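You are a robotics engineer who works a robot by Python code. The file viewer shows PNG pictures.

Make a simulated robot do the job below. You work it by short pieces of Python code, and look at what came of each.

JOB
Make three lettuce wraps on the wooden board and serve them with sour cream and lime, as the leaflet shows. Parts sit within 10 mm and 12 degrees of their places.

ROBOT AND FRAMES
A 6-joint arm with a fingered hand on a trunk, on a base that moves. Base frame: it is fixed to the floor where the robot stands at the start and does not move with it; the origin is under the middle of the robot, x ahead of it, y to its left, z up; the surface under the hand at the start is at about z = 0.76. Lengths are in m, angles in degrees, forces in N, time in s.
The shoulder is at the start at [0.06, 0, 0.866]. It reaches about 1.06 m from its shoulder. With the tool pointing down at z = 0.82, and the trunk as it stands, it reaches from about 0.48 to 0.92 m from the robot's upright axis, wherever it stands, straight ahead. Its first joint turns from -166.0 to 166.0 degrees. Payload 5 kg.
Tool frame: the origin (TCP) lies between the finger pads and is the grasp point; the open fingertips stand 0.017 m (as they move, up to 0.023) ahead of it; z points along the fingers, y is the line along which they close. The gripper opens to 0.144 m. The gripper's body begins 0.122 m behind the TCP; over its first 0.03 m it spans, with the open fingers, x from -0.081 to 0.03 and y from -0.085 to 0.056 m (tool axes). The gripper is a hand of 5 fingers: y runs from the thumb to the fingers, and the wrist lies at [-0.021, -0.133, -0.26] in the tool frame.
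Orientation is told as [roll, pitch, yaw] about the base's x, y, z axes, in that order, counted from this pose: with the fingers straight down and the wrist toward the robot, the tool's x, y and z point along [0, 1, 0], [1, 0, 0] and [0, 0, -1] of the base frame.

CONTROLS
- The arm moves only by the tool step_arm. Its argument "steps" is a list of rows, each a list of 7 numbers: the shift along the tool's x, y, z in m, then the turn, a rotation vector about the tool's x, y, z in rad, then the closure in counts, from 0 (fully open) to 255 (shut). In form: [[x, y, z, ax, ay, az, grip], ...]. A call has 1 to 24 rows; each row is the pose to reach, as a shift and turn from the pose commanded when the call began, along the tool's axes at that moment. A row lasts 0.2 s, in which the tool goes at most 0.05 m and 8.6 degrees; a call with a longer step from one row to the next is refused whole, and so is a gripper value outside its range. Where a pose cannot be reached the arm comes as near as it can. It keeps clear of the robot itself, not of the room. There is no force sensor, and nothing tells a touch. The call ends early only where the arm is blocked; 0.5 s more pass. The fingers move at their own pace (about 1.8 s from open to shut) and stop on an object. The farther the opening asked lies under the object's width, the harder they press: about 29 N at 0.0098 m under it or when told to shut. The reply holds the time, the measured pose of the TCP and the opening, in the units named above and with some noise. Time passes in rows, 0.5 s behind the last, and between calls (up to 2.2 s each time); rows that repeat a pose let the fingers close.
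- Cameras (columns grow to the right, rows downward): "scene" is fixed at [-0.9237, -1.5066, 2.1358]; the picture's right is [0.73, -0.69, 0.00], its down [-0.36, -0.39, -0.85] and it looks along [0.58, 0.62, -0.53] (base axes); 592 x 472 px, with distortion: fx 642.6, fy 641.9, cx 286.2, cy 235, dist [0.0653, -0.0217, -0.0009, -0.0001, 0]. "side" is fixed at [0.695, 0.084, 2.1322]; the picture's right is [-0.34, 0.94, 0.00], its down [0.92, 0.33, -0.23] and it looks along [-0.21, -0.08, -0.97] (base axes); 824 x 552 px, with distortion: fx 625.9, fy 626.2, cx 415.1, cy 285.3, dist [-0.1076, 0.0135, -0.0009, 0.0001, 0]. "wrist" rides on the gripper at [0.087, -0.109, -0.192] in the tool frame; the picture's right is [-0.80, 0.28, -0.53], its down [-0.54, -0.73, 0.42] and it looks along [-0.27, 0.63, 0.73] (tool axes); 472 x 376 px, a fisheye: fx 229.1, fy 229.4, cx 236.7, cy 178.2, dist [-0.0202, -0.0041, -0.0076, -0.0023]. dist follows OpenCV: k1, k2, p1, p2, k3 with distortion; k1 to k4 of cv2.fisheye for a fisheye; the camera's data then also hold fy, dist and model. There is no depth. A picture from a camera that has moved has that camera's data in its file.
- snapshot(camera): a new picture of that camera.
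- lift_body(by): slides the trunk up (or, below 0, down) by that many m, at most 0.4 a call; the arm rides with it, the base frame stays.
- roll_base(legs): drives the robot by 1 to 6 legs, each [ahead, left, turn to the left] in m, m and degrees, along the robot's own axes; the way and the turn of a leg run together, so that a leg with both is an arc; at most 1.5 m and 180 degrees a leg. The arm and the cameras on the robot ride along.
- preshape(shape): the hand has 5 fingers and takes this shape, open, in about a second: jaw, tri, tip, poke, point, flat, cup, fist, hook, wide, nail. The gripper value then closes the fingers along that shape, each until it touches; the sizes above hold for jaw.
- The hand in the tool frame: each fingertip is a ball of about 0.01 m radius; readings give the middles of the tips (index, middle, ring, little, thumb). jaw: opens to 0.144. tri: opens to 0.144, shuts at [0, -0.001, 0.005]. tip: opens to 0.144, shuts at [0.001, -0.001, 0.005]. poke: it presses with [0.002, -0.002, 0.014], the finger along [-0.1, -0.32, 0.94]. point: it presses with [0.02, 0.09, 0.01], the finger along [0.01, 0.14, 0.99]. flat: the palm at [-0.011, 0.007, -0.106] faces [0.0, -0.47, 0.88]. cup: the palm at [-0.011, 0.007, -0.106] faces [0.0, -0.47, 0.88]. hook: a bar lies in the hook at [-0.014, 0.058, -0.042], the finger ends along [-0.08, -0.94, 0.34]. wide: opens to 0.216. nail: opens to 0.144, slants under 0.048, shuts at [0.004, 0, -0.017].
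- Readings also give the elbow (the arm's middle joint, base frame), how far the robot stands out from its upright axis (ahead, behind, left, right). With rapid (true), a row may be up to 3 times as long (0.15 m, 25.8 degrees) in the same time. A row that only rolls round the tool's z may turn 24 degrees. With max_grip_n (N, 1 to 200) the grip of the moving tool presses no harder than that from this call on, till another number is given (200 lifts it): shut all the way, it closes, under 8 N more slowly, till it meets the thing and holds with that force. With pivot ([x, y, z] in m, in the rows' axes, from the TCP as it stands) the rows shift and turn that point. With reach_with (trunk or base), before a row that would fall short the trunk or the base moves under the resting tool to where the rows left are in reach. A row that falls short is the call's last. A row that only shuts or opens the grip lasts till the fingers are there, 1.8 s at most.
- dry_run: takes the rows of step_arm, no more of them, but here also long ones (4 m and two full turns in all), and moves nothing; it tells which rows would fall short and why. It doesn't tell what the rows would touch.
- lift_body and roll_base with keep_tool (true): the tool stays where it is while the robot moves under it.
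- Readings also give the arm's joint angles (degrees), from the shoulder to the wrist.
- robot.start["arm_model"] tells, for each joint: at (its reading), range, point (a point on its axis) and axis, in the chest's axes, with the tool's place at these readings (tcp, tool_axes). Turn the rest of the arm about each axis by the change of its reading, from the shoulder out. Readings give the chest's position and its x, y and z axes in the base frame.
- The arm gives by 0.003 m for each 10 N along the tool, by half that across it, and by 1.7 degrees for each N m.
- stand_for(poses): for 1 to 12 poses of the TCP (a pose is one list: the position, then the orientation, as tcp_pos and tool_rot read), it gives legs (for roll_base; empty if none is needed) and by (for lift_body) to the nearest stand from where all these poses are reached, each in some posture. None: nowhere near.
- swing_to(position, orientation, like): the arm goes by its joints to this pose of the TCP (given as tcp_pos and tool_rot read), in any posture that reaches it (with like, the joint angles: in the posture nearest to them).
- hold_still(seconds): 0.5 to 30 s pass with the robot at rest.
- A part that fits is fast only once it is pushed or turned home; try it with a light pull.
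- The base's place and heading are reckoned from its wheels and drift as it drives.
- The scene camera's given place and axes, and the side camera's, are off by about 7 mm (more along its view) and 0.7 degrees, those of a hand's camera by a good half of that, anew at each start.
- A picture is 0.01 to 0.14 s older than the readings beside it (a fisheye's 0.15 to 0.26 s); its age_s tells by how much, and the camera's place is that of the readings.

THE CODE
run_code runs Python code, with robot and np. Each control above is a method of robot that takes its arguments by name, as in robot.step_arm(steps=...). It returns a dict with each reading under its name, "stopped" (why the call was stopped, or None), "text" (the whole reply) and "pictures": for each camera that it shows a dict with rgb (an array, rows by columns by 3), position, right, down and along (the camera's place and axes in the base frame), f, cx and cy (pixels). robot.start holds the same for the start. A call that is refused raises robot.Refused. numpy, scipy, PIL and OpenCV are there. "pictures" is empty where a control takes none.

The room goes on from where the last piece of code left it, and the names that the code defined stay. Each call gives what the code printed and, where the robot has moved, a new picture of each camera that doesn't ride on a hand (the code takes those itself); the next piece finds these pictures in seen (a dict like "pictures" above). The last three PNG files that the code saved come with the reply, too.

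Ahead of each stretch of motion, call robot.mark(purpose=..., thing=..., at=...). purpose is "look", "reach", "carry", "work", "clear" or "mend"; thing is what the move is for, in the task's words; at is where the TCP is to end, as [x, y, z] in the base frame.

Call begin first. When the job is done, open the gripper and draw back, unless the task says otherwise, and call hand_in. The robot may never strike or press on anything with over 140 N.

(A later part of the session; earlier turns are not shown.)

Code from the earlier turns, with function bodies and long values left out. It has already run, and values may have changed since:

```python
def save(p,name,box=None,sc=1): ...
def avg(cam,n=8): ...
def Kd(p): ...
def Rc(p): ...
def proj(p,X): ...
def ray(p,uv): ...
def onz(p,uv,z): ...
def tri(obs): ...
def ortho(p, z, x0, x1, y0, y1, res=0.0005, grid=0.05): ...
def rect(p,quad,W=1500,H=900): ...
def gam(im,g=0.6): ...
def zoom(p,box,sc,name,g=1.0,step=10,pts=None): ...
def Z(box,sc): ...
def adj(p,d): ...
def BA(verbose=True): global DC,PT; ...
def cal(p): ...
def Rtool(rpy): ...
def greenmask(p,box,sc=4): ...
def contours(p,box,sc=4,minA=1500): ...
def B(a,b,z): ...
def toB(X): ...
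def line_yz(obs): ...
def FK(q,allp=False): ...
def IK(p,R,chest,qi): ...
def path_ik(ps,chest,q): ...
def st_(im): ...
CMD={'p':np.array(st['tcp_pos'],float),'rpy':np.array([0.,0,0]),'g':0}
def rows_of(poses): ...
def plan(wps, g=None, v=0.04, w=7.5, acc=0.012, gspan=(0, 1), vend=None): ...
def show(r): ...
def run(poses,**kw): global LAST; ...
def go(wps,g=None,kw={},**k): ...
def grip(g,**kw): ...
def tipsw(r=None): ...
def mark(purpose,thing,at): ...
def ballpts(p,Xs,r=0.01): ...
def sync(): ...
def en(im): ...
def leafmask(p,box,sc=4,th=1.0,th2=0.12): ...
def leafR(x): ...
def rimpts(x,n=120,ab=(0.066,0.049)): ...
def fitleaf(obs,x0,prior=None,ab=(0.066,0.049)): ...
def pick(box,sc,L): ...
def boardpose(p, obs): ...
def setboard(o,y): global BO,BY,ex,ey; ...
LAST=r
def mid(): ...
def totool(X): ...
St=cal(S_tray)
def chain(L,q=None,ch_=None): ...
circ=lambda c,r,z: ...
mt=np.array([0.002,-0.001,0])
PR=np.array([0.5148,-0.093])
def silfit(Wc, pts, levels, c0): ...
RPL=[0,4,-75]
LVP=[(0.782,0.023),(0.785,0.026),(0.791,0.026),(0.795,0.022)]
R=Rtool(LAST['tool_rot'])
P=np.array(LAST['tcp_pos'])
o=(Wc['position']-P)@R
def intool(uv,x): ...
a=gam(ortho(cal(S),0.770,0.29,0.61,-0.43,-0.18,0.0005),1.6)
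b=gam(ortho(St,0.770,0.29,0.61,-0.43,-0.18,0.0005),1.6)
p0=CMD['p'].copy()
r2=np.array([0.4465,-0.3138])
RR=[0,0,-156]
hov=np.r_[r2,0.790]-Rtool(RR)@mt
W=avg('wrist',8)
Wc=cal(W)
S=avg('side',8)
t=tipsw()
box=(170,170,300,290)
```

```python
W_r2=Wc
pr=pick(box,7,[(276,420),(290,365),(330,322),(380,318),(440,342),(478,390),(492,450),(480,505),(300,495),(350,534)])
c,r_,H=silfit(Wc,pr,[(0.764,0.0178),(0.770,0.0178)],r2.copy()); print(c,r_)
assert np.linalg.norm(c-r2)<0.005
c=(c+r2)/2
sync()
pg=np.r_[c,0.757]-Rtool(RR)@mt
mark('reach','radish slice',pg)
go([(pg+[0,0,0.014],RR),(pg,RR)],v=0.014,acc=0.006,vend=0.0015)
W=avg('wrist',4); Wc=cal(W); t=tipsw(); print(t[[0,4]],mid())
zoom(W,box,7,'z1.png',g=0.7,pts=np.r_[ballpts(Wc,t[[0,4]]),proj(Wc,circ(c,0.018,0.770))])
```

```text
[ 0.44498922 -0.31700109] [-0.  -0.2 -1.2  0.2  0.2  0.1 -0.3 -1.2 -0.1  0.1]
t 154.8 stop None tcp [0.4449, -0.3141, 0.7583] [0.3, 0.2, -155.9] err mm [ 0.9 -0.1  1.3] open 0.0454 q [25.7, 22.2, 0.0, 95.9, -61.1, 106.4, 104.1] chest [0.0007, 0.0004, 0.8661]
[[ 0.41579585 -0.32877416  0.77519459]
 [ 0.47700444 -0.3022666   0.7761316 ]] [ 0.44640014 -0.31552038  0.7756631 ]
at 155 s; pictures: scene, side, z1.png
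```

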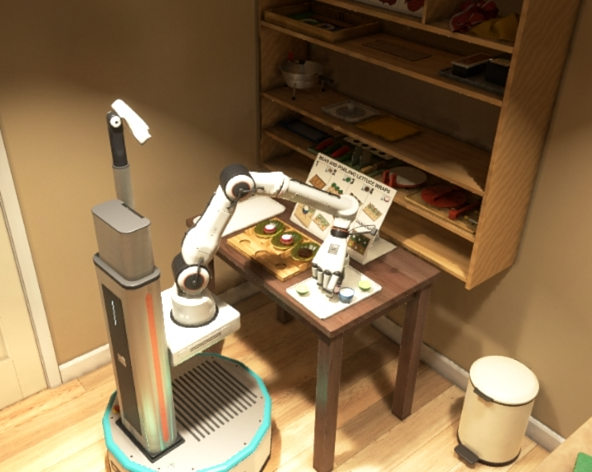

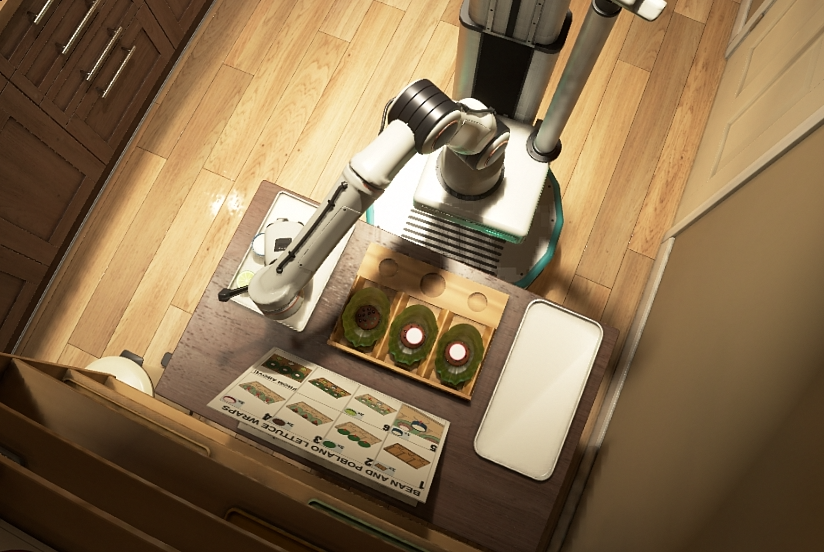

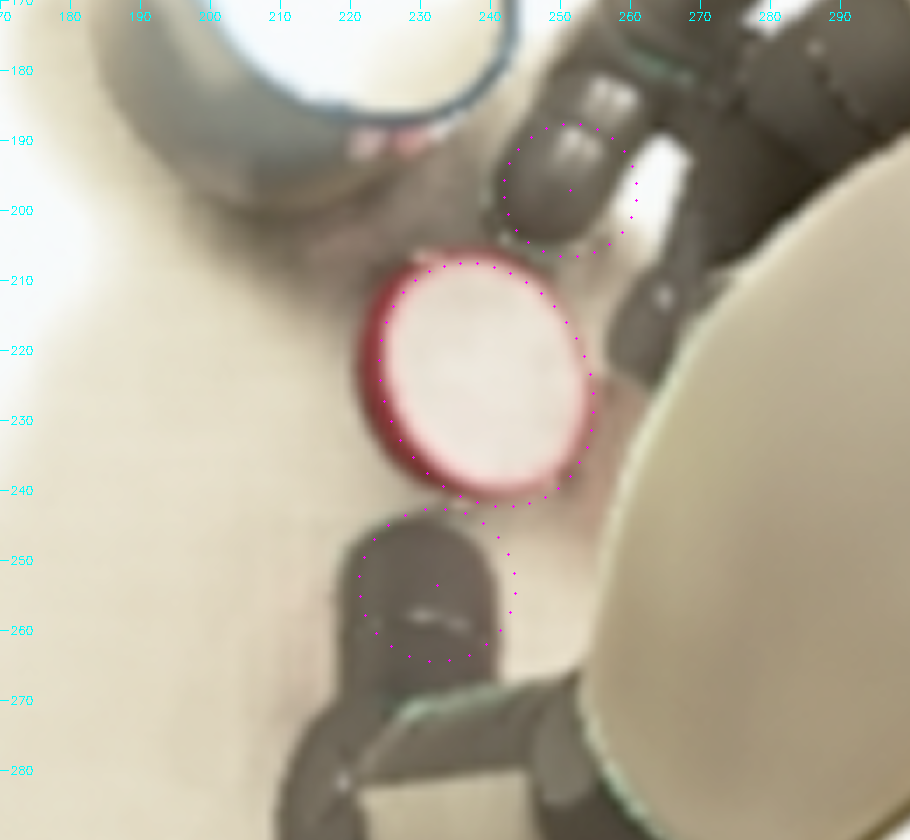

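```python
run([(CMD['p']+[0,0,-0.001],RR,CMD['g']),(CMD['p']+[0,0,-0.001],RR,225)],max_grip_n=5)
W=avg('wrist',4); Wc=cal(W); t=tipsw(); print(t[[0,4]],mid(),LAST['opening'])
zoom(W,box,7,'z1.png',g=0.7,pts=np.r_[ballpts(Wc,t[[0,4]])])
```

```text
t 155.6 stop None tcp [0.4444, -0.3143, 0.7578] [0.4, 0.1, -156.0] err mm [ 0.4 -0.3  1.8] open 0.0351 q [25.6, 22.2, 0.0, 96.0, -61.2, 106.2, 104.3] chest [0.0006, 0.0003, 0.866]
[[ 0.42130785 -0.3274114   0.77417235]
 [ 0.4697606  -0.30593838  0.77556551]] [ 0.44553422 -0.31667489  0.77486893] 0.0351
at 156 s; pictures: scene, side, z1.png
```

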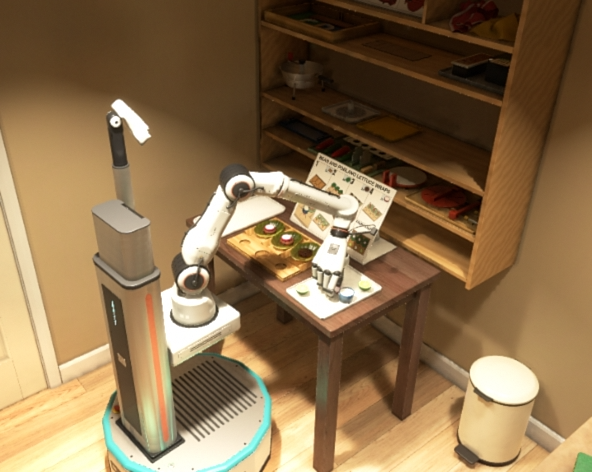

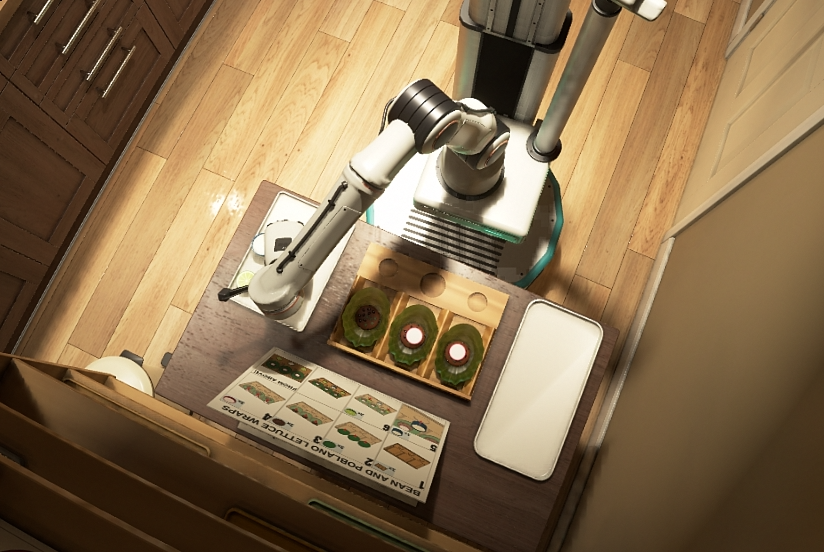

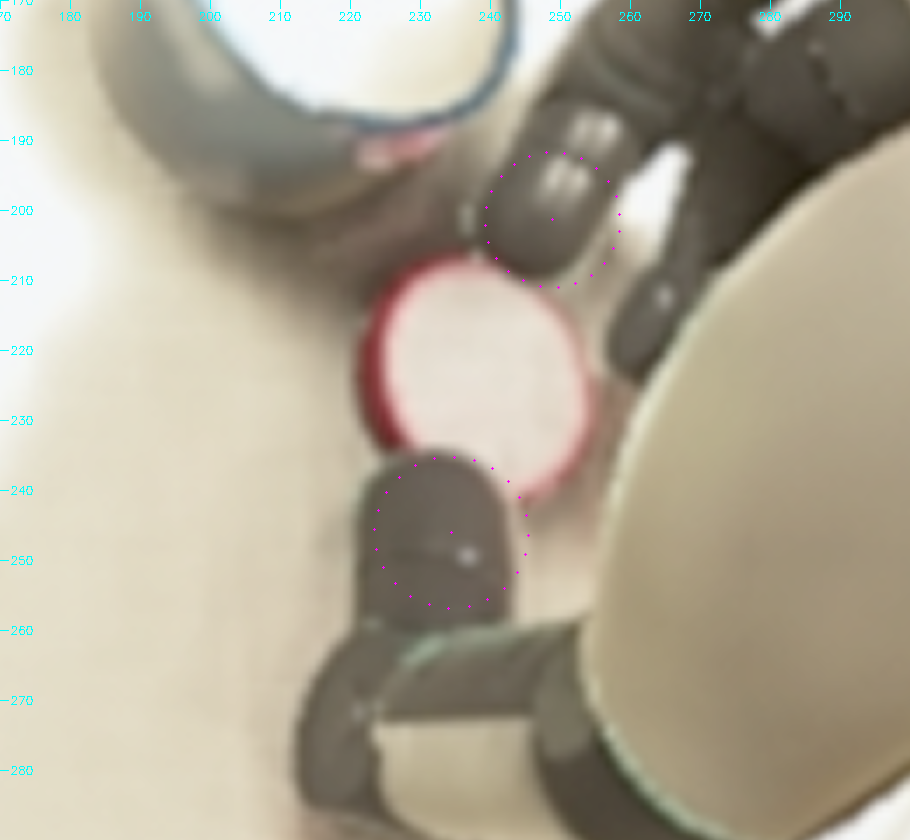

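```python
p0=CMD['p'].copy()
rt=np.array([0.002,-0.0012,-0.0057])
RPL=[0,4,-100]
pPl=np.r_[PR+[0.002,0.001],0.7945]-Rtool(RPL)@rt; print(pPl)
mark('carry','radish slice',pPl)
run([(p0+[0,0,z],RR,225) for z in (0.005,0.012,0.020,0.028,0.036,0.048)])
W=avg('wrist',4); Wc=cal(W); print(LAST['opening'])
zoom(W,box,7,'z2.png',g=0.7)
if LAST['opening']>0.026:
    hov=pPl+[0,0,0.019]
    go([(np.array([0.452,-0.285,0.832]),[0,0.5,-149]),(np.array([0.508,-0.12,0.838]),[0,3.5,-105]),(hov,RPL)],v=0.045,acc=0.012)
    W=avg('wrist',8); Wc=cal(W)
    t=tipsw(); print(t[[0,4]],mid(),LAST['opening'])
    box2=(185,185,275,275)
    zoom(W,box2,10,'z1.png',g=0.6)
```

```text
[ 0.51469156 -0.09244002  0.78873018]
t 157.3 stop None tcp [0.4431, -0.3128, 0.8044] [0.2, 0.3, -155.8] err mm [-0.9  1.2  0.4] open 0.0315 q [25.7, 19.6, 0.0, 92.9, -64.5, 113.3, 97.9] chest [0.0009, 0.0002, 0.8659]
0.0315
t 159.9 stop None tcp [0.5134, -0.0921, 0.8076] [0.3, 3.7, -100.1] err mm [-1.3  0.3 -0.1] open 0.0315 q [-3.3, 4.2, 0.0, 111.1, -60.1, 90.3, 88.6] chest [0.0003, 0.0012, 0.8666]
[[ 0.51196022 -0.11849573  0.82285557]
 [ 0.52051989 -0.06756701  0.82699405]] [ 0.51624006 -0.09303137  0.82492481] 0.0315
at 160 s; pictures: scene, side, z2.png, z1.png
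```

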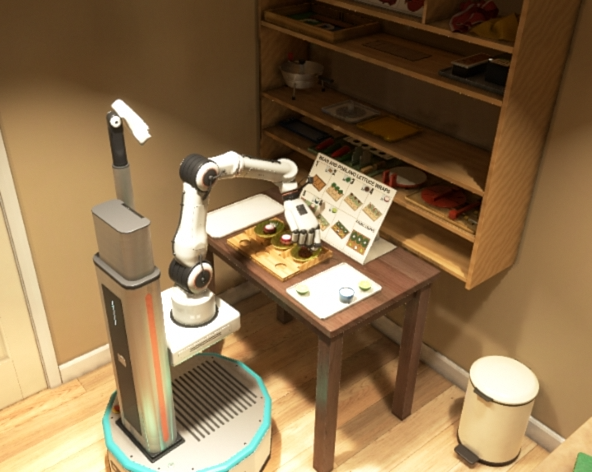

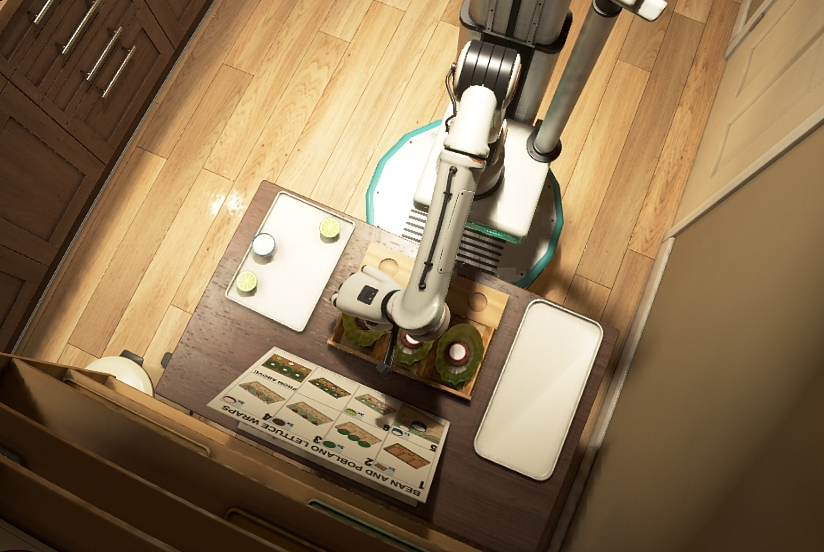

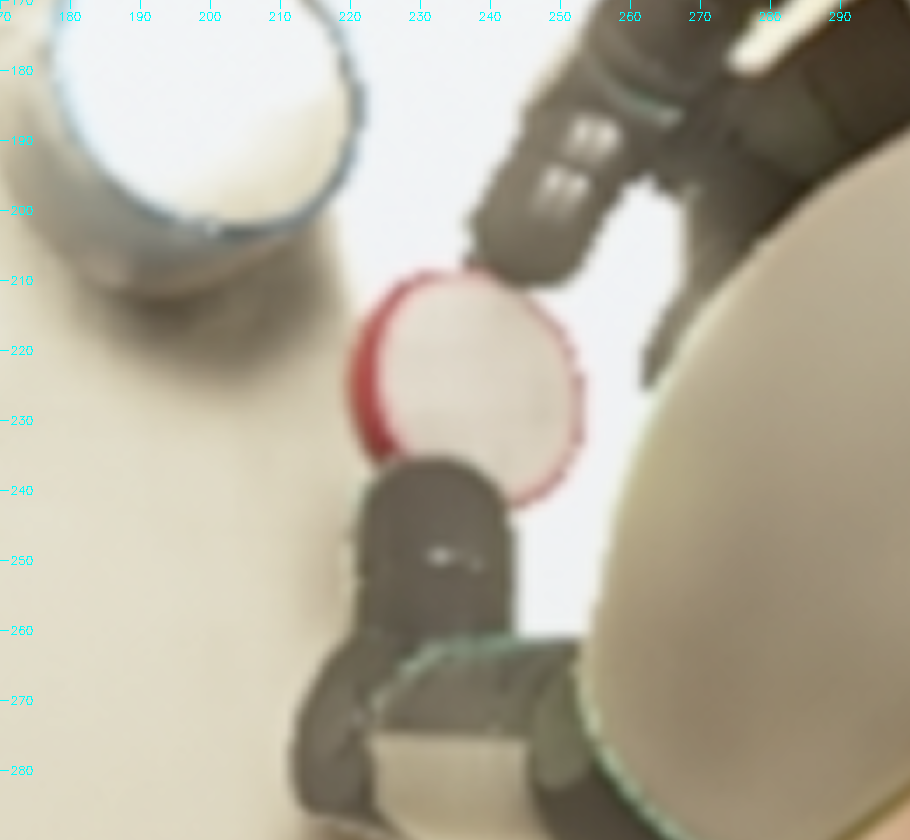

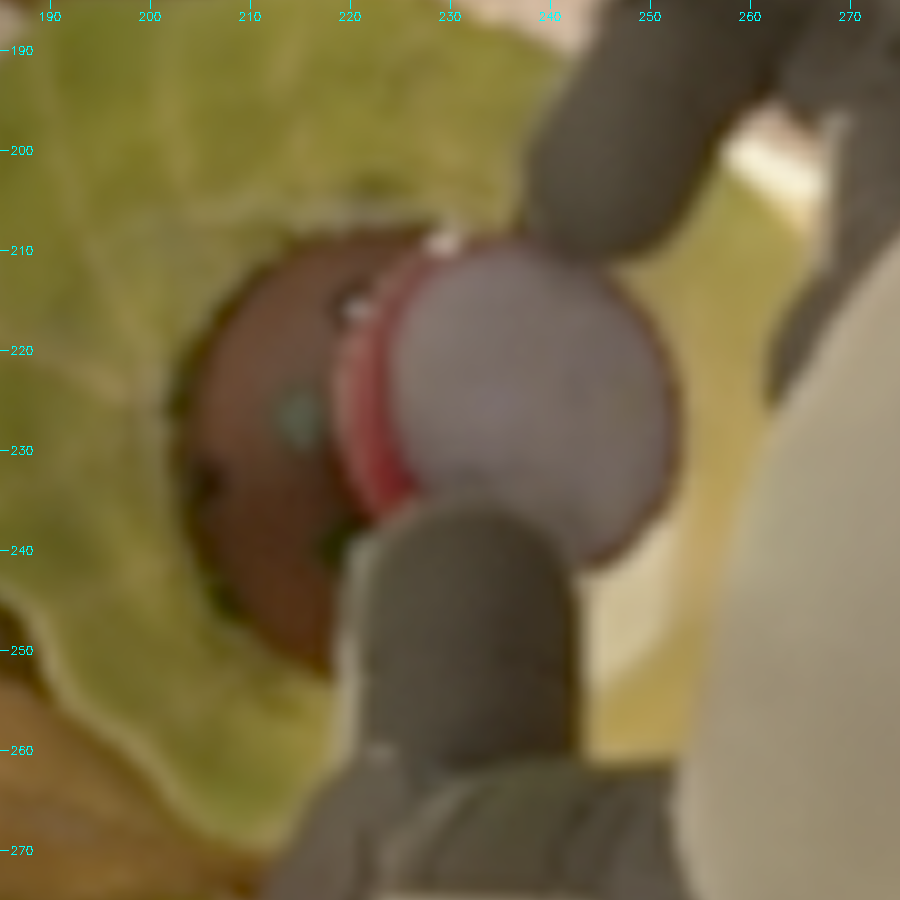

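```python
pp=pick(box2,10,[(400,226),(330,232),(260,268),(200,340),(174,430),(180,520),(215,600),(280,660),(325,678)])
cP,r_,H=silfit(Wc,pp,LVP,PR.copy()); print(cP,r_)
zb=(np.array(LAST['tcp_pos'])+Rtool(LAST['tool_rot'])@rt)[2]
pr=pick(box2,10,[(333,410),(355,320),(410,258),(500,238),(610,272),(665,340),(685,430),(660,520),(600,572),(365,500)])
cR,r_,H2=silfit(Wc,pr,[(zb,0.0178),(zb+0.006,0.0178)],PR.copy()); print(cR,r_,zb)
d=cP-cR+np.array([0.0005,-0.002]); print(d)
assert np.linalg.norm(d)<0.006
S_tray=avg('side',10)
sync()
pPl=np.r_[CMD['p'][:2]+d,0.7885]
mark('carry','radish slice',pPl)
go([(pPl+[0,0,0.007],RPL),(pPl,RPL)],v=0.008,acc=0.005,vend=0.0015)
W=avg('wrist',8); Wc=cal(W)
zoom(W,box2,10,'z1.png',g=0.6)
```

```text
[ 0.51670763 -0.09170751] [-0.1 -0.1 -0.1  0.4  0.3 -0.2 -0.5 -0.2  0.4]
[ 0.51885013 -0.09032455] [-0.6 -0.2 -0.5  0.7 -0.2 -0.5 -0.5 -0.3  0.  -0.1] 0.813375929922895
[-0.0016425  -0.00338296]
t 161.3 stop None tcp [0.5126, -0.0947, 0.7896] [0.1, 4.1, -100.1] err mm [0.8 0.8 1.1] open 0.0307 q [-2.7, 5.2, 0.0, 112.5, -59.2, 87.6, 90.2] chest [0.0002, 0.0012, 0.8666]
at 161 s; pictures: scene, side, z1.png
```

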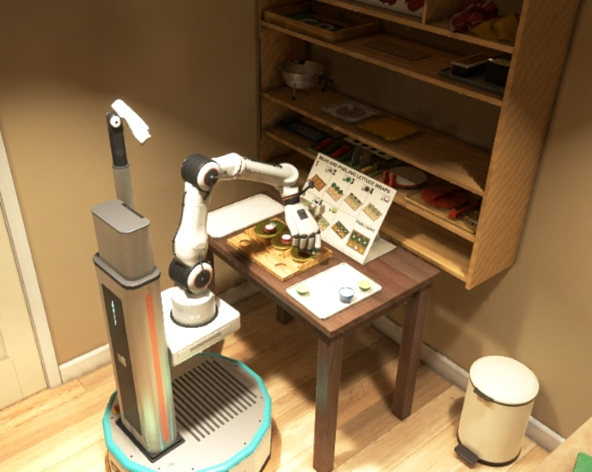

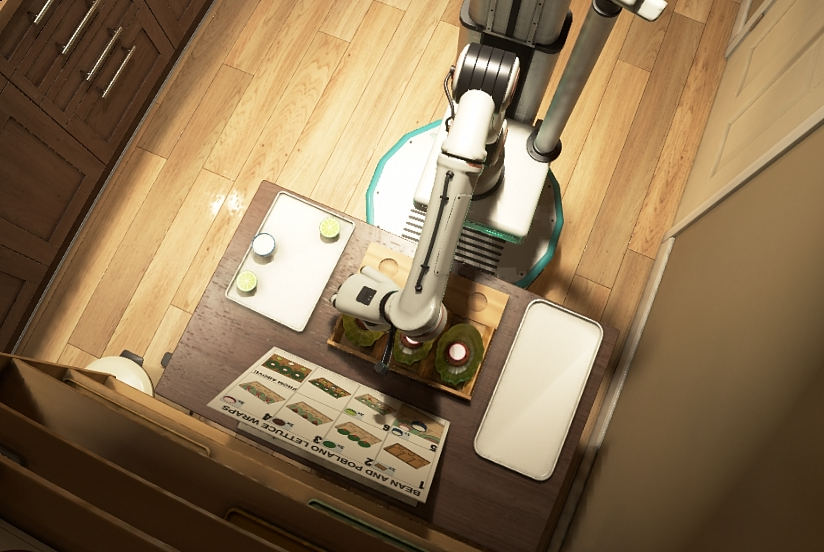

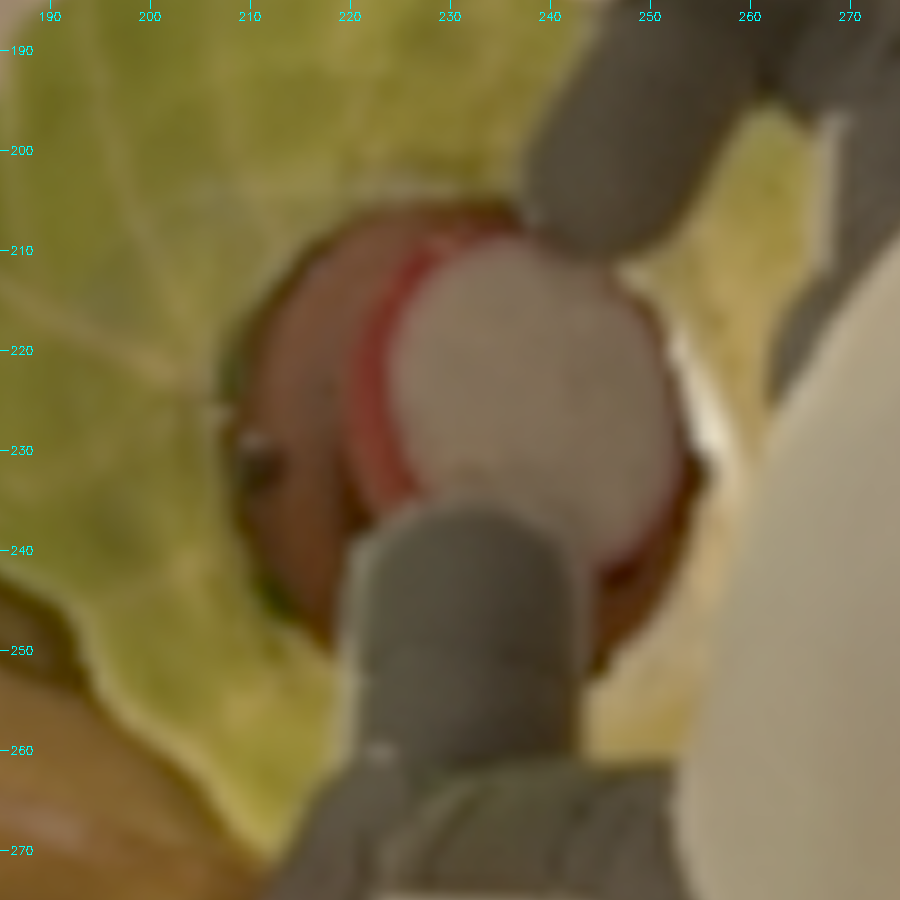

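```python
bx=(95,140,245,265)
zoom(W_r2,bx,8,'z1.png',g=1.5)
St2=cal(S_tray)
zoom(St2,(225,205,350,305),9,'z2.png',g=1.5)
print(PT.keys())
```

```text
dict_keys(['bFR', 'bFL', 'bNR', 'bNL', 'hR', 'hM', 'hL', 'pA', 'pB', 'pC', 'L1', 'L2', 'cr', 'r1', 'r2', 'r3', 'tNR', 'lBR', 'lBL', 'lTL', 'lTR', 'tNL', 'cusp3', 'cusp1', 't1i', 't1m', 't1t', 't0t', 't0l', 't0r'])
at 161 s; pictures: z1.png, z2.png
```

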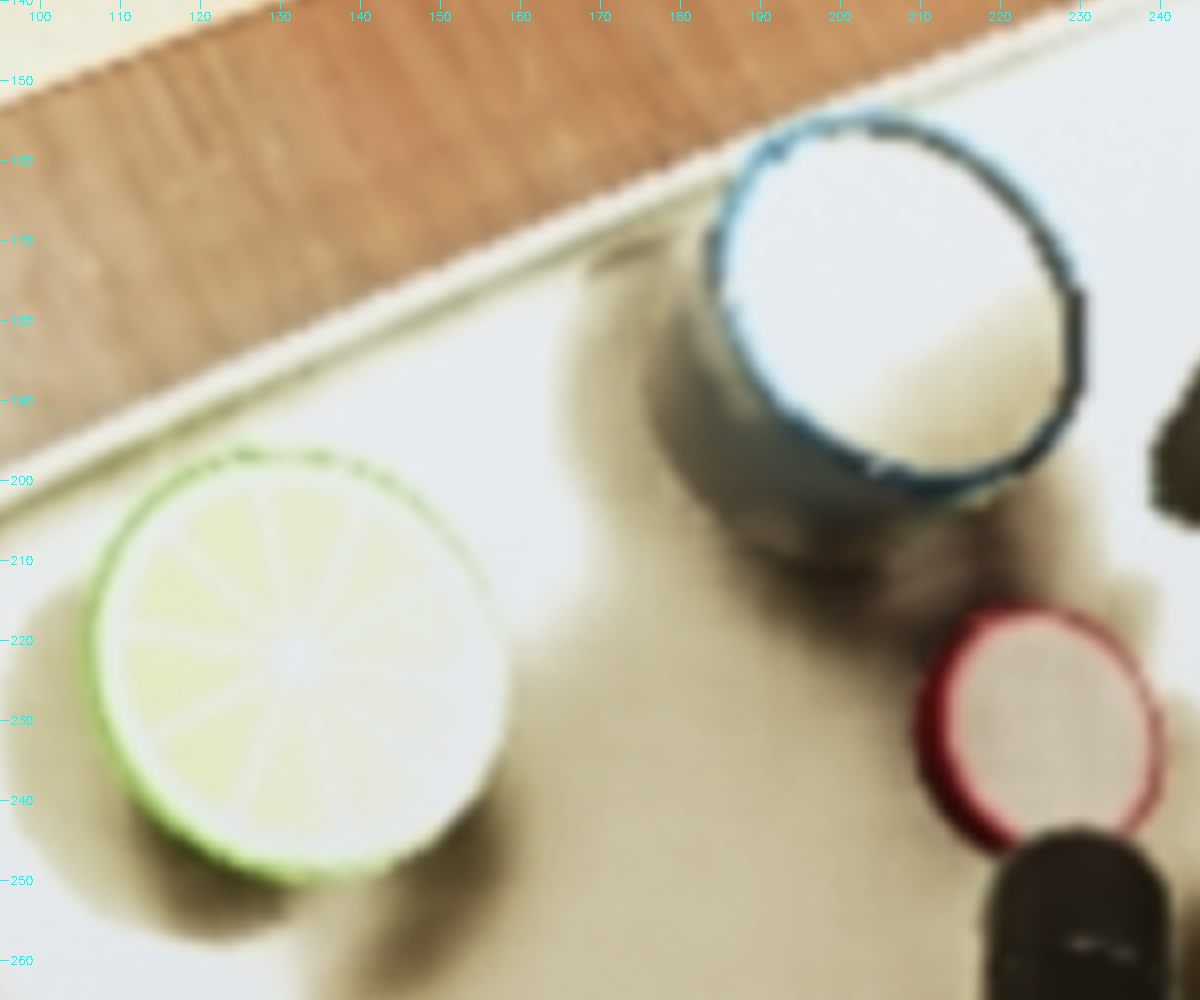

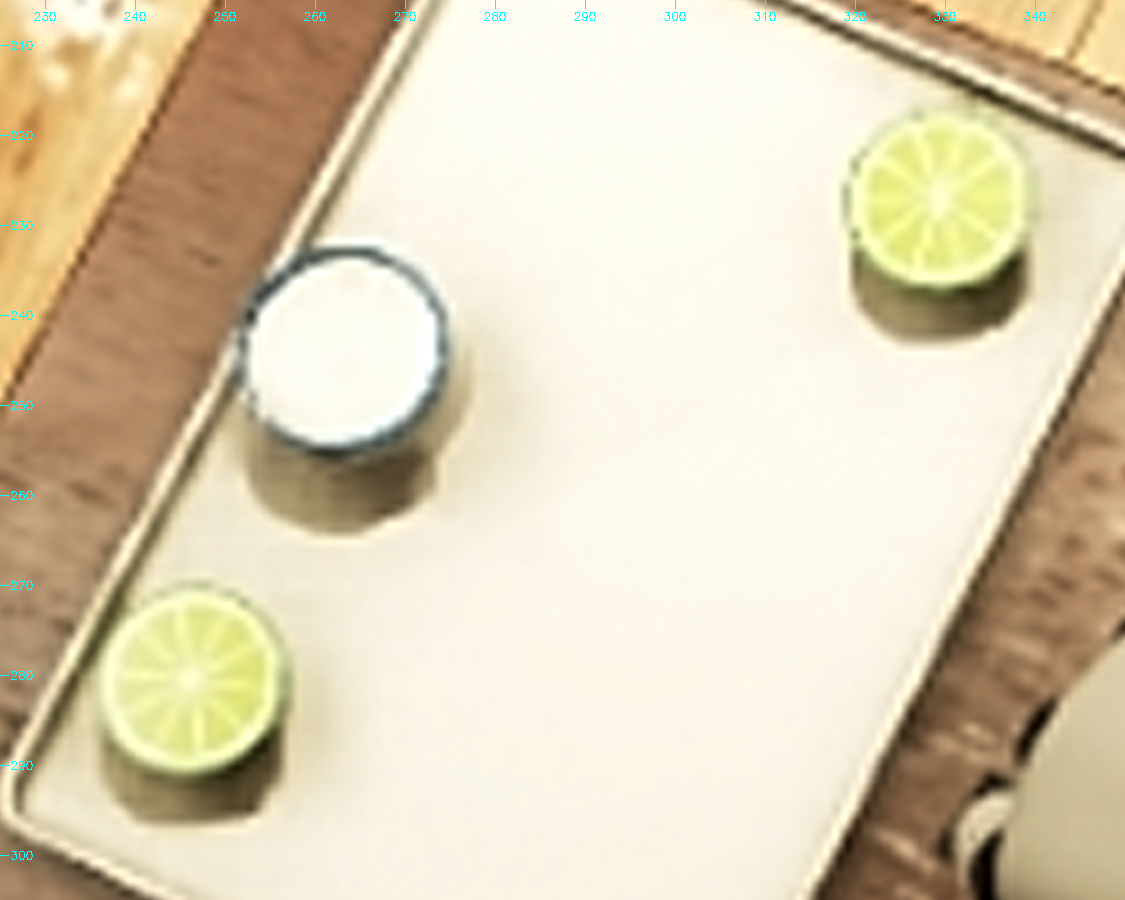

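```python
def circfit(X):
    A=np.c_[2*X[:,0],2*X[:,1],np.ones(len(X))]; b=X[:,0]**2+X[:,1]**2
    s=np.linalg.lstsq(A,b,rcond=None)[0]; r=np.sqrt(s[2]+s[0]**2+s[1]**2)
    return s[:2],r,np.std(np.linalg.norm(X[:,:2]-s[:2],axis=1))
cupW=pick(bx,8,[(706,250),(725,185),(780,128),(860,108),(940,130),(1020,185),(1075,275),(1087,370),(1060,445),(1000,487),(940,500),(860,475),(780,420),(725,340)])
cupS=pick((225,205,350,305),9,[(234,345),(255,285),(345,243),(420,272),(450,345),(425,420),(340,460),(265,425)])
limW=pick(bx,8,[(85,630),(115,530),(200,458),(300,448),(400,485),(475,565),(510,680),(490,790),(410,860),(320,880),(200,840),(115,750)])
limS=pick((225,205,350,305),9,[(97,680),(125,612),(195,583),(262,612),(290,680),(262,748),(190,778),(123,748)])
l1S=pick((225,205,350,305),9,[(843,197),(872,130),(940,102),(1008,130),(1035,197),(1008,265),(938,292),(870,265)])
for z in (0.790,0.794,0.798,0.802):
    print('cup',z,circfit(onz(W_r2,cupW,z)),circfit(onz(St2,cupS,z)))
for z in (0.780,0.784,0.788):
    print('L2',z,circfit(onz(W_r2,limW,z)),circfit(onz(St2,limS,z)))
    print('L1',z,circfit(onz(St2,l1S,z)))
cb=pick(bx,8,[(645,390),(660,450),(700,505),(760,555),(830,580)])
for z in (0.764,): print('cup bottom',circfit(onz(W_r2,cb,z)), onz(W_r2,cb,z))
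rimW=pick(bx,8,[(0,478),(200,385),(400,297),(600,208),(900,80)])
rimS=pick((225,205,350,305),9,[(430,10),(330,185),(215,385),(120,550),(40,700)])
for z in (0.770,0.774): print(z,np.round(onz(W_r2,rimW,z),4)[:,:2].tolist(),np.round(onz(St2,rimS,z),4)[:,:2].tolist())
```

```text
cup 0.79 (array([ 0.43516047, -0.37485816]), np.float64(0.027991989247267982), np.float64(0.00024981198230128427)) (array([ 0.43820611, -0.372466  ]), np.float64(0.027803053623695895), np.float64(0.0006550900591160847))
cup 0.794 (array([ 0.43825019, -0.37439846]), np.float64(0.027401185926511053), np.float64(0.00024453941137379695)) (array([ 0.43896946, -0.37110053]), np.float64(0.027720129128100294), np.float64(0.0006531362085262732))
cup 0.798 (array([ 0.4413399 , -0.37393875]), np.float64(0.026810382605760814), np.float64(0.0002392668404463224)) (array([ 0.43973281, -0.36973507]), np.float64(0.027637204632498358), np.float64(0.0006511823579364426))
cup 0.802 (array([ 0.44442961, -0.37347905]), np.float64(0.02621957928500607), np.float64(0.00023399426951883993)) (array([ 0.44049616, -0.3683696 ]), np.float64(0.02755428013690464), np.float64(0.0006492285073465931))
L2 0.78 (array([ 0.52642957, -0.37976561]), np.float64(0.024857762460049514), np.float64(0.0004969222413386004)) (array([ 0.52753325, -0.3779027 ]), np.float64(0.024597545210584874), np.float64(0.000490517768047682))
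L1 0.78 (array([ 0.34825671, -0.24849943]), np.float64(0.024771464703049327), np.float64(0.0003992882368201423))
L2 0.784 (array([ 0.52753463, -0.37923056]), np.float64(0.02435940656642333), np.float64(0.0004869597948777188)) (array([ 0.52802649, -0.37653124]), np.float64(0.024524724344464014), np.float64(0.0004890655935153077))
L1 0.784 (array([ 0.3492807 , -0.24751108]), np.float64(0.02469812894945854), np.float64(0.00039810614669749574))
L2 0.788 (array([ 0.5286397 , -0.37869552]), np.float64(0.023861050672800806), np.float64(0.00047699734841686096)) (array([ 0.52851974, -0.37515979]), np.float64(0.024451903478353226), np.float64(0.0004876134189829467))
L1 0.788 (array([ 0.3503047 , -0.24652272]), np.float64(0.024624793195860153), np.float64(0.00039692405657489266))
cup bottom (array([ 0.43658301, -0.37239967]), np.float64(0.028168970372278092), np.float64(0.00017554672217314402)) [[ 0.46079492 -0.38655654  0.764     ]
 [ 0.46436317 -0.37863988  0.764     ]
 [ 0.46440077 -0.36956033  0.764     ]
 [ 0.46158545 -0.35949881  0.764     ]
 [ 0.45519775 -0.35118195  0.764     ]]
0.77 [[0.5434, -0.418], [0.5153, -0.4155], [0.4859, -0.4127], [0.4534, -0.4102], [0.3958, -0.4059]] [[0.343, -0.3936], [0.3951, -0.3995], [0.4539, -0.4064], [0.5017, -0.4122], [0.5442, -0.416]]
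0.774 [[0.5441, -0.4167], [0.5166, -0.4143], [0.4877, -0.4116], [0.4558, -0.4091], [0.3994, -0.4049]] [[0.344, -0.3921], [0.396, -0.398], [0.4546, -0.405], [0.5023, -0.4108], [0.5447, -0.4145]]
at 161 s; pictures: none, as the robot has not moved
```

```python
p0=CMD['p'].copy()
mark('clear','radish slice',p0+[-0.008,-0.03,0.068])
ps=[(p0+[0,0,0.001],RPL,200),(p0+[0,0,0.003],RPL,182),(p0+[0,0,0.008],RPL,174),(p0+[0,0,0.020],RPL,170),(p0+[-0.001,-0.003,0.040],[0,3,-99],160),(p0+[-0.005,-0.018,0.058],[0,1.5,-98],150),(p0+[-0.008,-0.03,0.066],[0,0,-97],140)]
run(ps)
cup=np.array([0.439,-0.3725]); RCp=[0,0,-95]
mark('reach','sour cream cup',np.r_[cup,0.793])
r=robot.preshape(shape='tri'); LAST=r; CMD['g']=0
hov=np.r_[cup,0.822]
go([(np.r_[cup+[0.010,0.035],0.858],[0,0,-95.5]),(hov,RCp)],g=130,gspan=(0,0.75),v=0.045,acc=0.014)
W=avg('wrist',8); Wc=cal(W); S=avg('side',8)
t=tipsw(); print(t,LAST['opening'],LAST['fingertips'])
box=(150,140,310,300)
zoom(W,box,6,'z1.png',g=1.0,pts=np.r_[ballpts(Wc,t[[0,1,4]]),proj(Wc,circ(cup,0.0272,0.795))])
save(gam(ortho(cal(S),0.797,0.35,0.62,-0.17,0.2,0.0003),0.9),'z2.png')
save(W,'z3.png',sc=2)
```

```text
t 163.1 stop None tcp [0.5074, -0.1259, 0.8545] [0.2, 0.5, -96.7] err mm [ 3.6 -0.4  0. ] open 0.0622 q [-1.0, 0.2, 0.0, 109.8, -65.2, 93.8, 80.3] chest [0.0003, 0.0011, 0.8665]
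t 166.4 stop None tcp [0.4394, -0.3723, 0.8201] [0.0, 0.4, -95.0] err mm [ 0.4  0.2 -1.9] open 0.0695 q [32.9, 2.2, 0.0, 112.6, -57.9, 63.2, 66.4] chest [0.0006, -0.0002, 0.8659]
[[ 0.44816852 -0.41779157  0.81338879]
 [ 0.42226697 -0.41553108  0.81418877]
 [ 0.40552975 -0.36015355  0.89916579]
 [ 0.38855531 -0.35682434  0.90817884]
 [ 0.44307833 -0.3268144   0.81551846]] 0.0695 [[0.0127, 0.0446, 0.0064], [-0.0133, 0.0446, 0.0056], [-0.0348, -0.0097, -0.079], [-0.052, -0.0116, -0.088], [-0.0003, -0.0456, 0.0049]]
at 166 s; pictures: scene, side, z1.png, z2.png, z3.png
```

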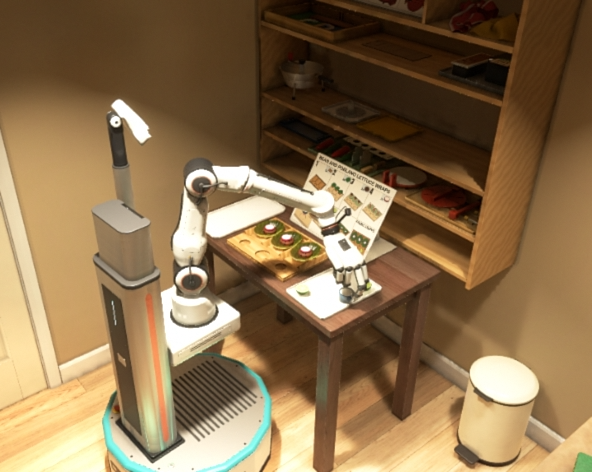

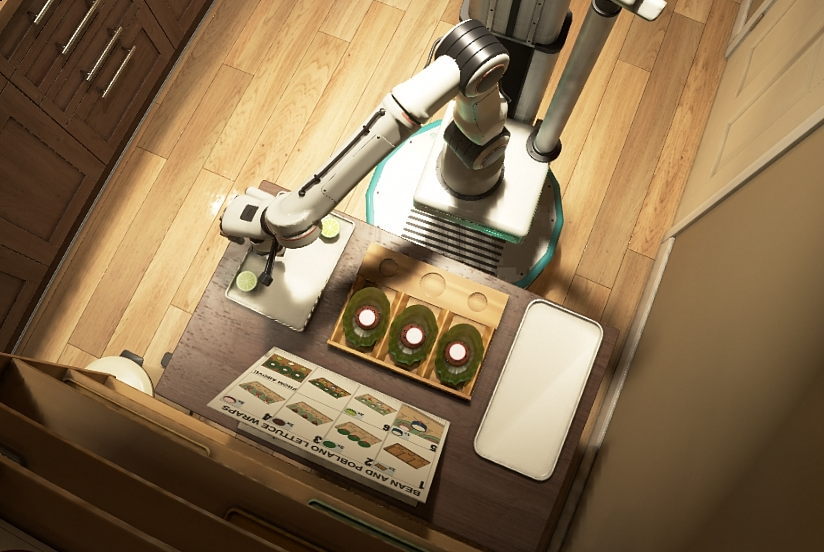

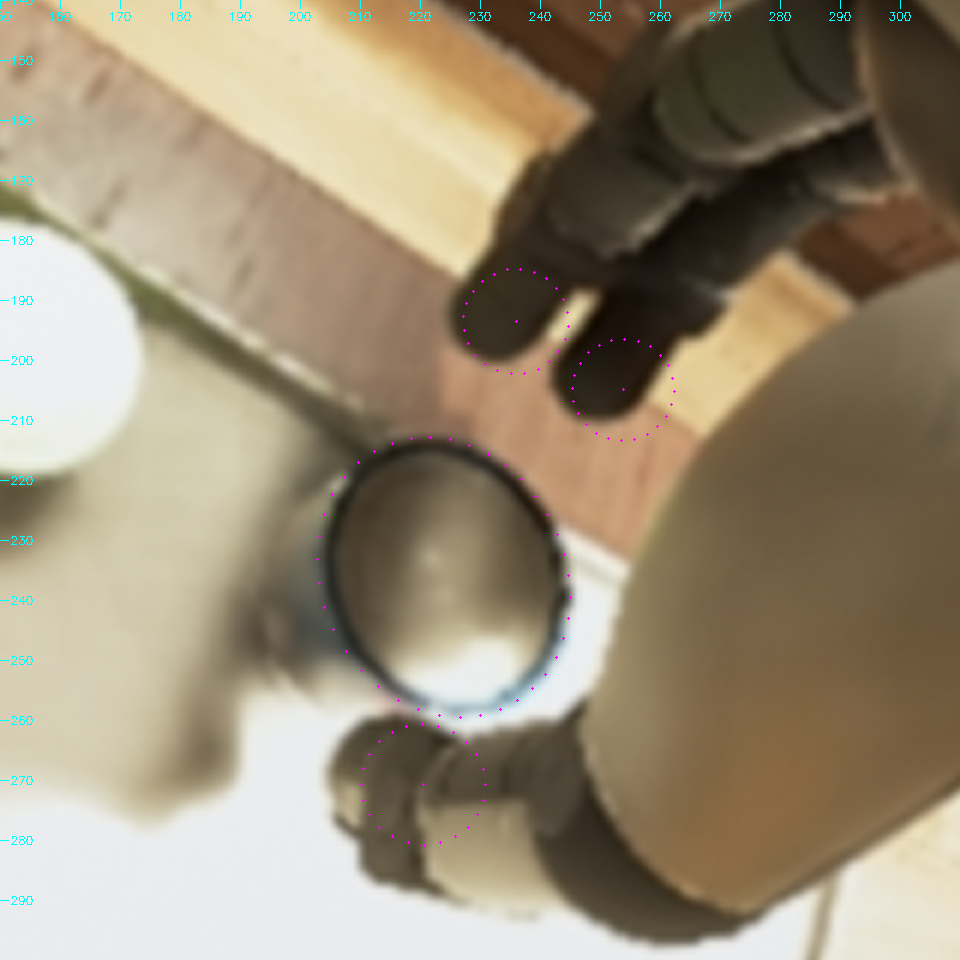

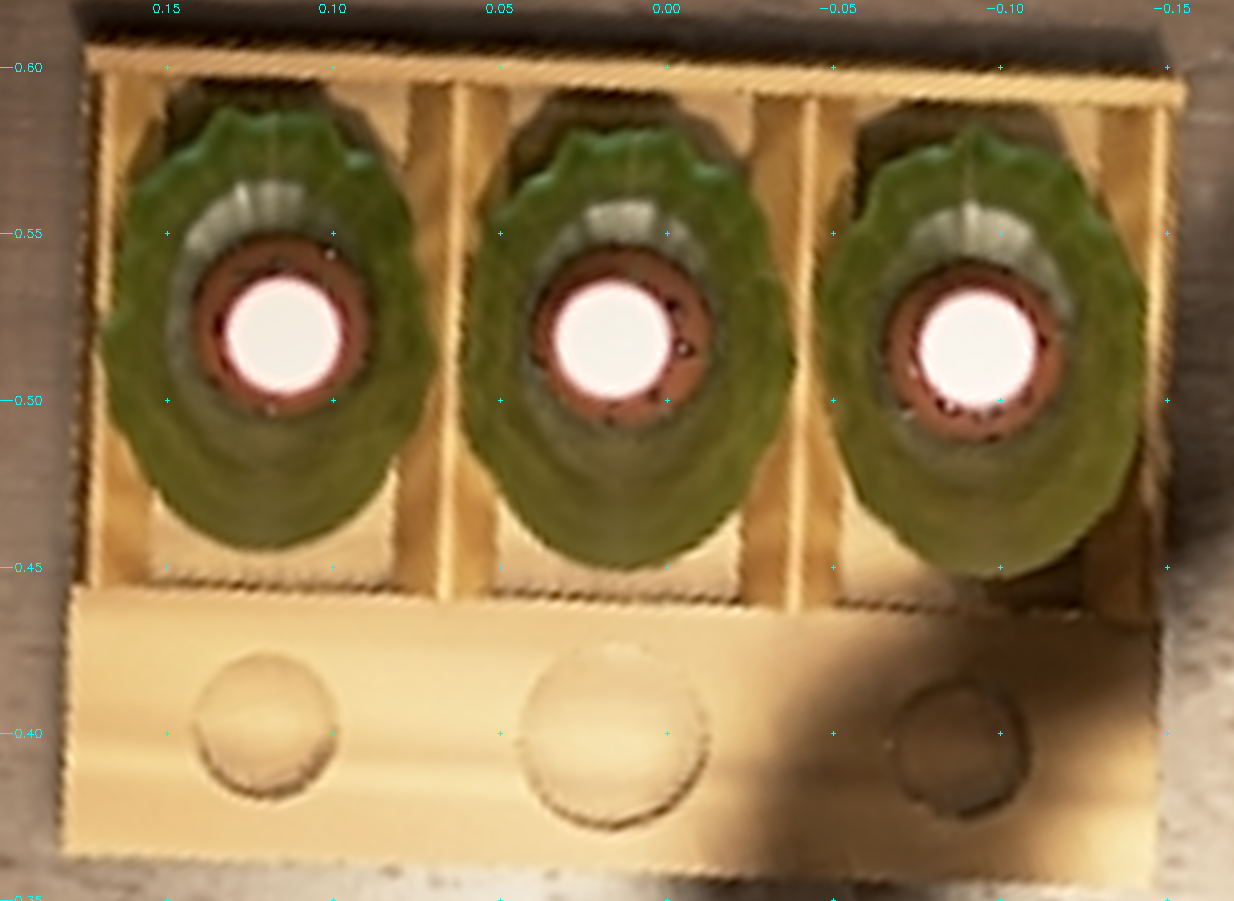

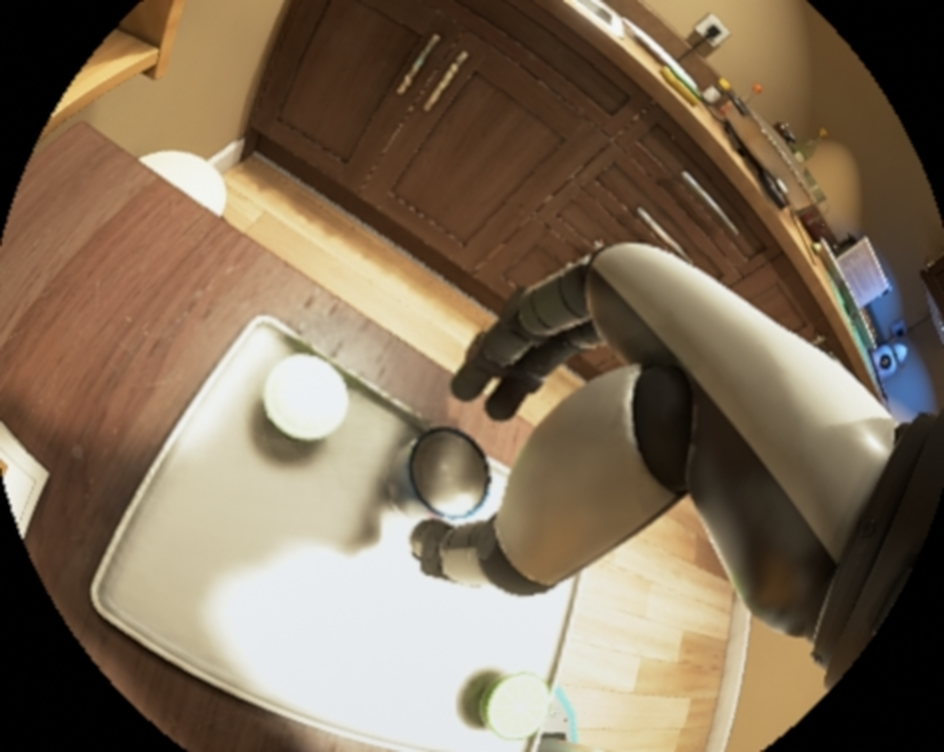

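```python
sync()
pg=np.r_[cup,0.7935]+Rtool(RCp)@np.array([-0.0015,-0.001,0])
mark('reach','sour cream cup',pg)
go([(pg+[0,0,0.012],RCp),(pg,RCp)],v=0.014,acc=0.006,vend=0.002)
W=avg('wrist',6); Wc=cal(W); t=tipsw(); print(t[[0,1,4]])
zoom(W,box,6,'z1.png',g=0.8,pts=np.r_[ballpts(Wc,t[[0,1,4]]),proj(Wc,circ(cup,0.0272,0.795))])
Sc=avg('scene',16); Scc=cal(Sc); uv=proj(Scc,np.r_[cup,0.79][None])[0]
zoom(Sc,(int(uv[0]-30),int(uv[1]-35),int(uv[0]+30),int(uv[1]+20)),14,'z2.png',g=0.8)
```

```text
t 168.3 stop None tcp [0.4387, -0.372, 0.7949] [-0.1, -0.4, -95.0] err mm [ 1.1 -0.6  1.4] open 0.07 q [32.4, 3.3, 0.0, 115.5, -59.8, 59.8, 71.8] chest [0.0006, -0.0002, 0.8659]
[[ 0.44744957 -0.41757977  0.78878936]
 [ 0.42155045 -0.41530796  0.78963472]
 [ 0.44236385 -0.32658181  0.7896823 ]]
at 168 s; pictures: scene, side, z1.png, z2.png
```

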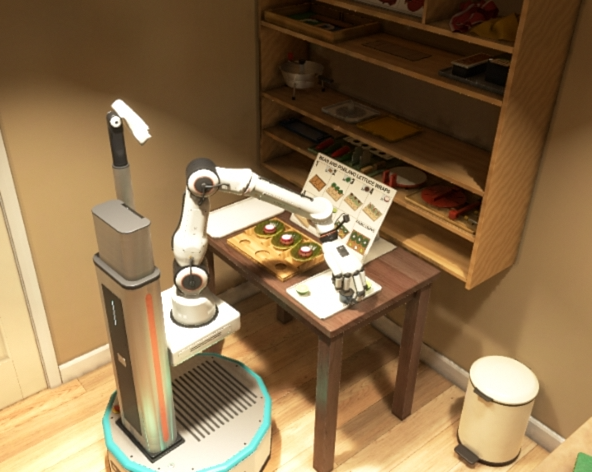

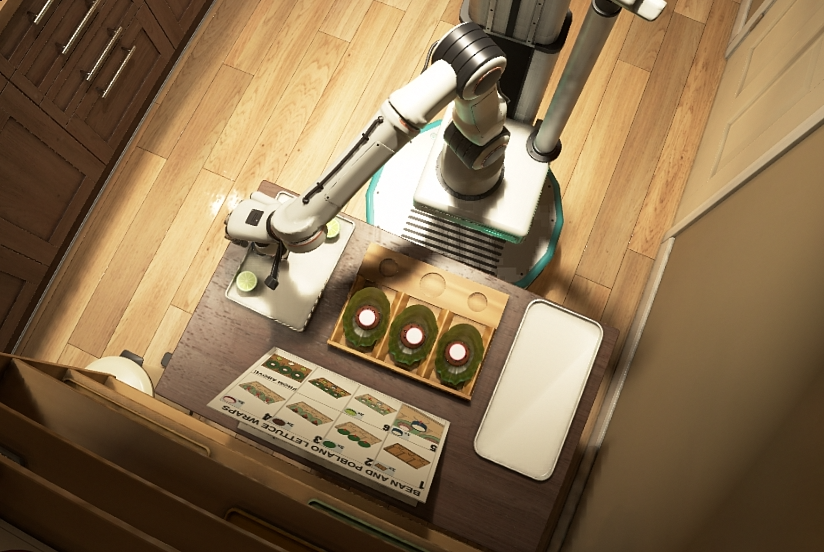

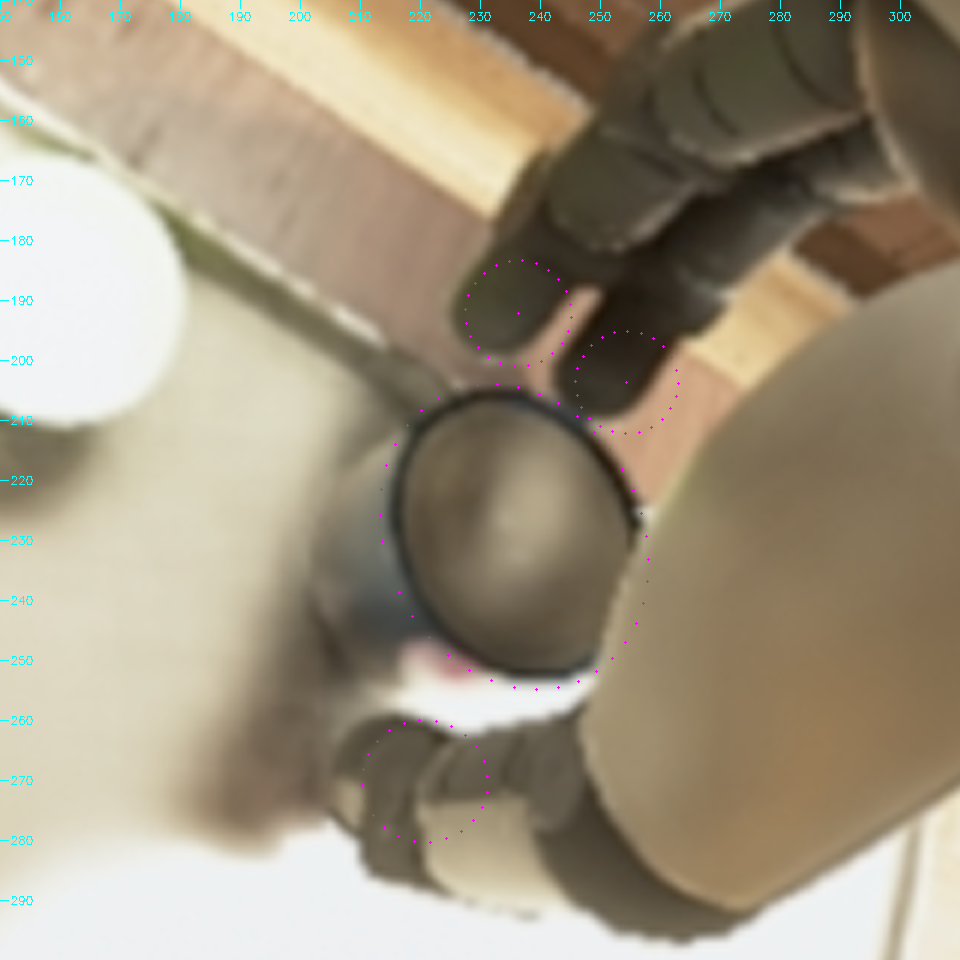

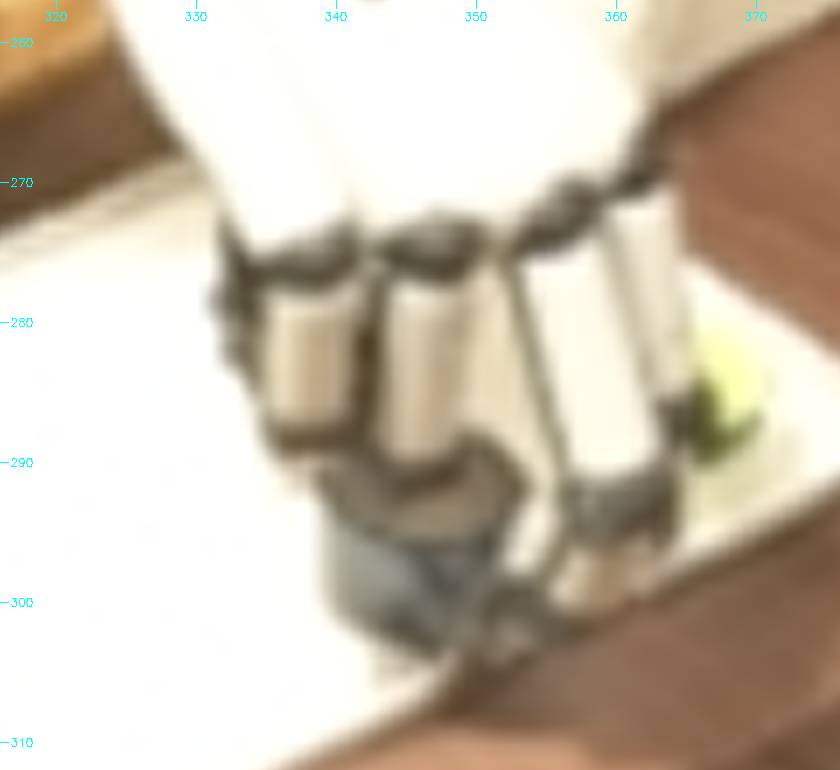

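```python
p0=CMD['p']+[0,0,-0.0015]
run([(p0,RCp,142),(p0,RCp,200)],max_grip_n=6)
W=avg('wrist',6); Wc=cal(W); t=tipsw(); print(t[[0,1,4]],LAST['fingertips'])
zoom(W,box,6,'z1.png',g=0.8,pts=np.r_[ballpts(Wc,t[[0,1,4]]),proj(Wc,circ(cup,0.0272,0.795))])
```

```text
t 170.6 stop None tcp [0.4387, -0.372, 0.7915] [-0.1, -0.4, -95.0] err mm [ 1.1 -0.6 -0.5] open 0.0467 q [32.4, 3.4, 0.0, 115.6, -59.9, 59.6, 72.1] chest [0.0007, -0.0002, 0.8659]
[[ 0.44812992 -0.40408244  0.78609597]
 [ 0.42281108 -0.40317756  0.78534922]
 [ 0.44170355 -0.33645181  0.78775103]] [[0.0122, 0.0311, 0.0056], [-0.0131, 0.0324, 0.0064], [-0.0355, -0.0082, -0.092], [-0.0518, -0.0081, -0.1], [-0.0001, -0.0357, 0.0035]]
at 171 s; pictures: scene, side, z1.png
```

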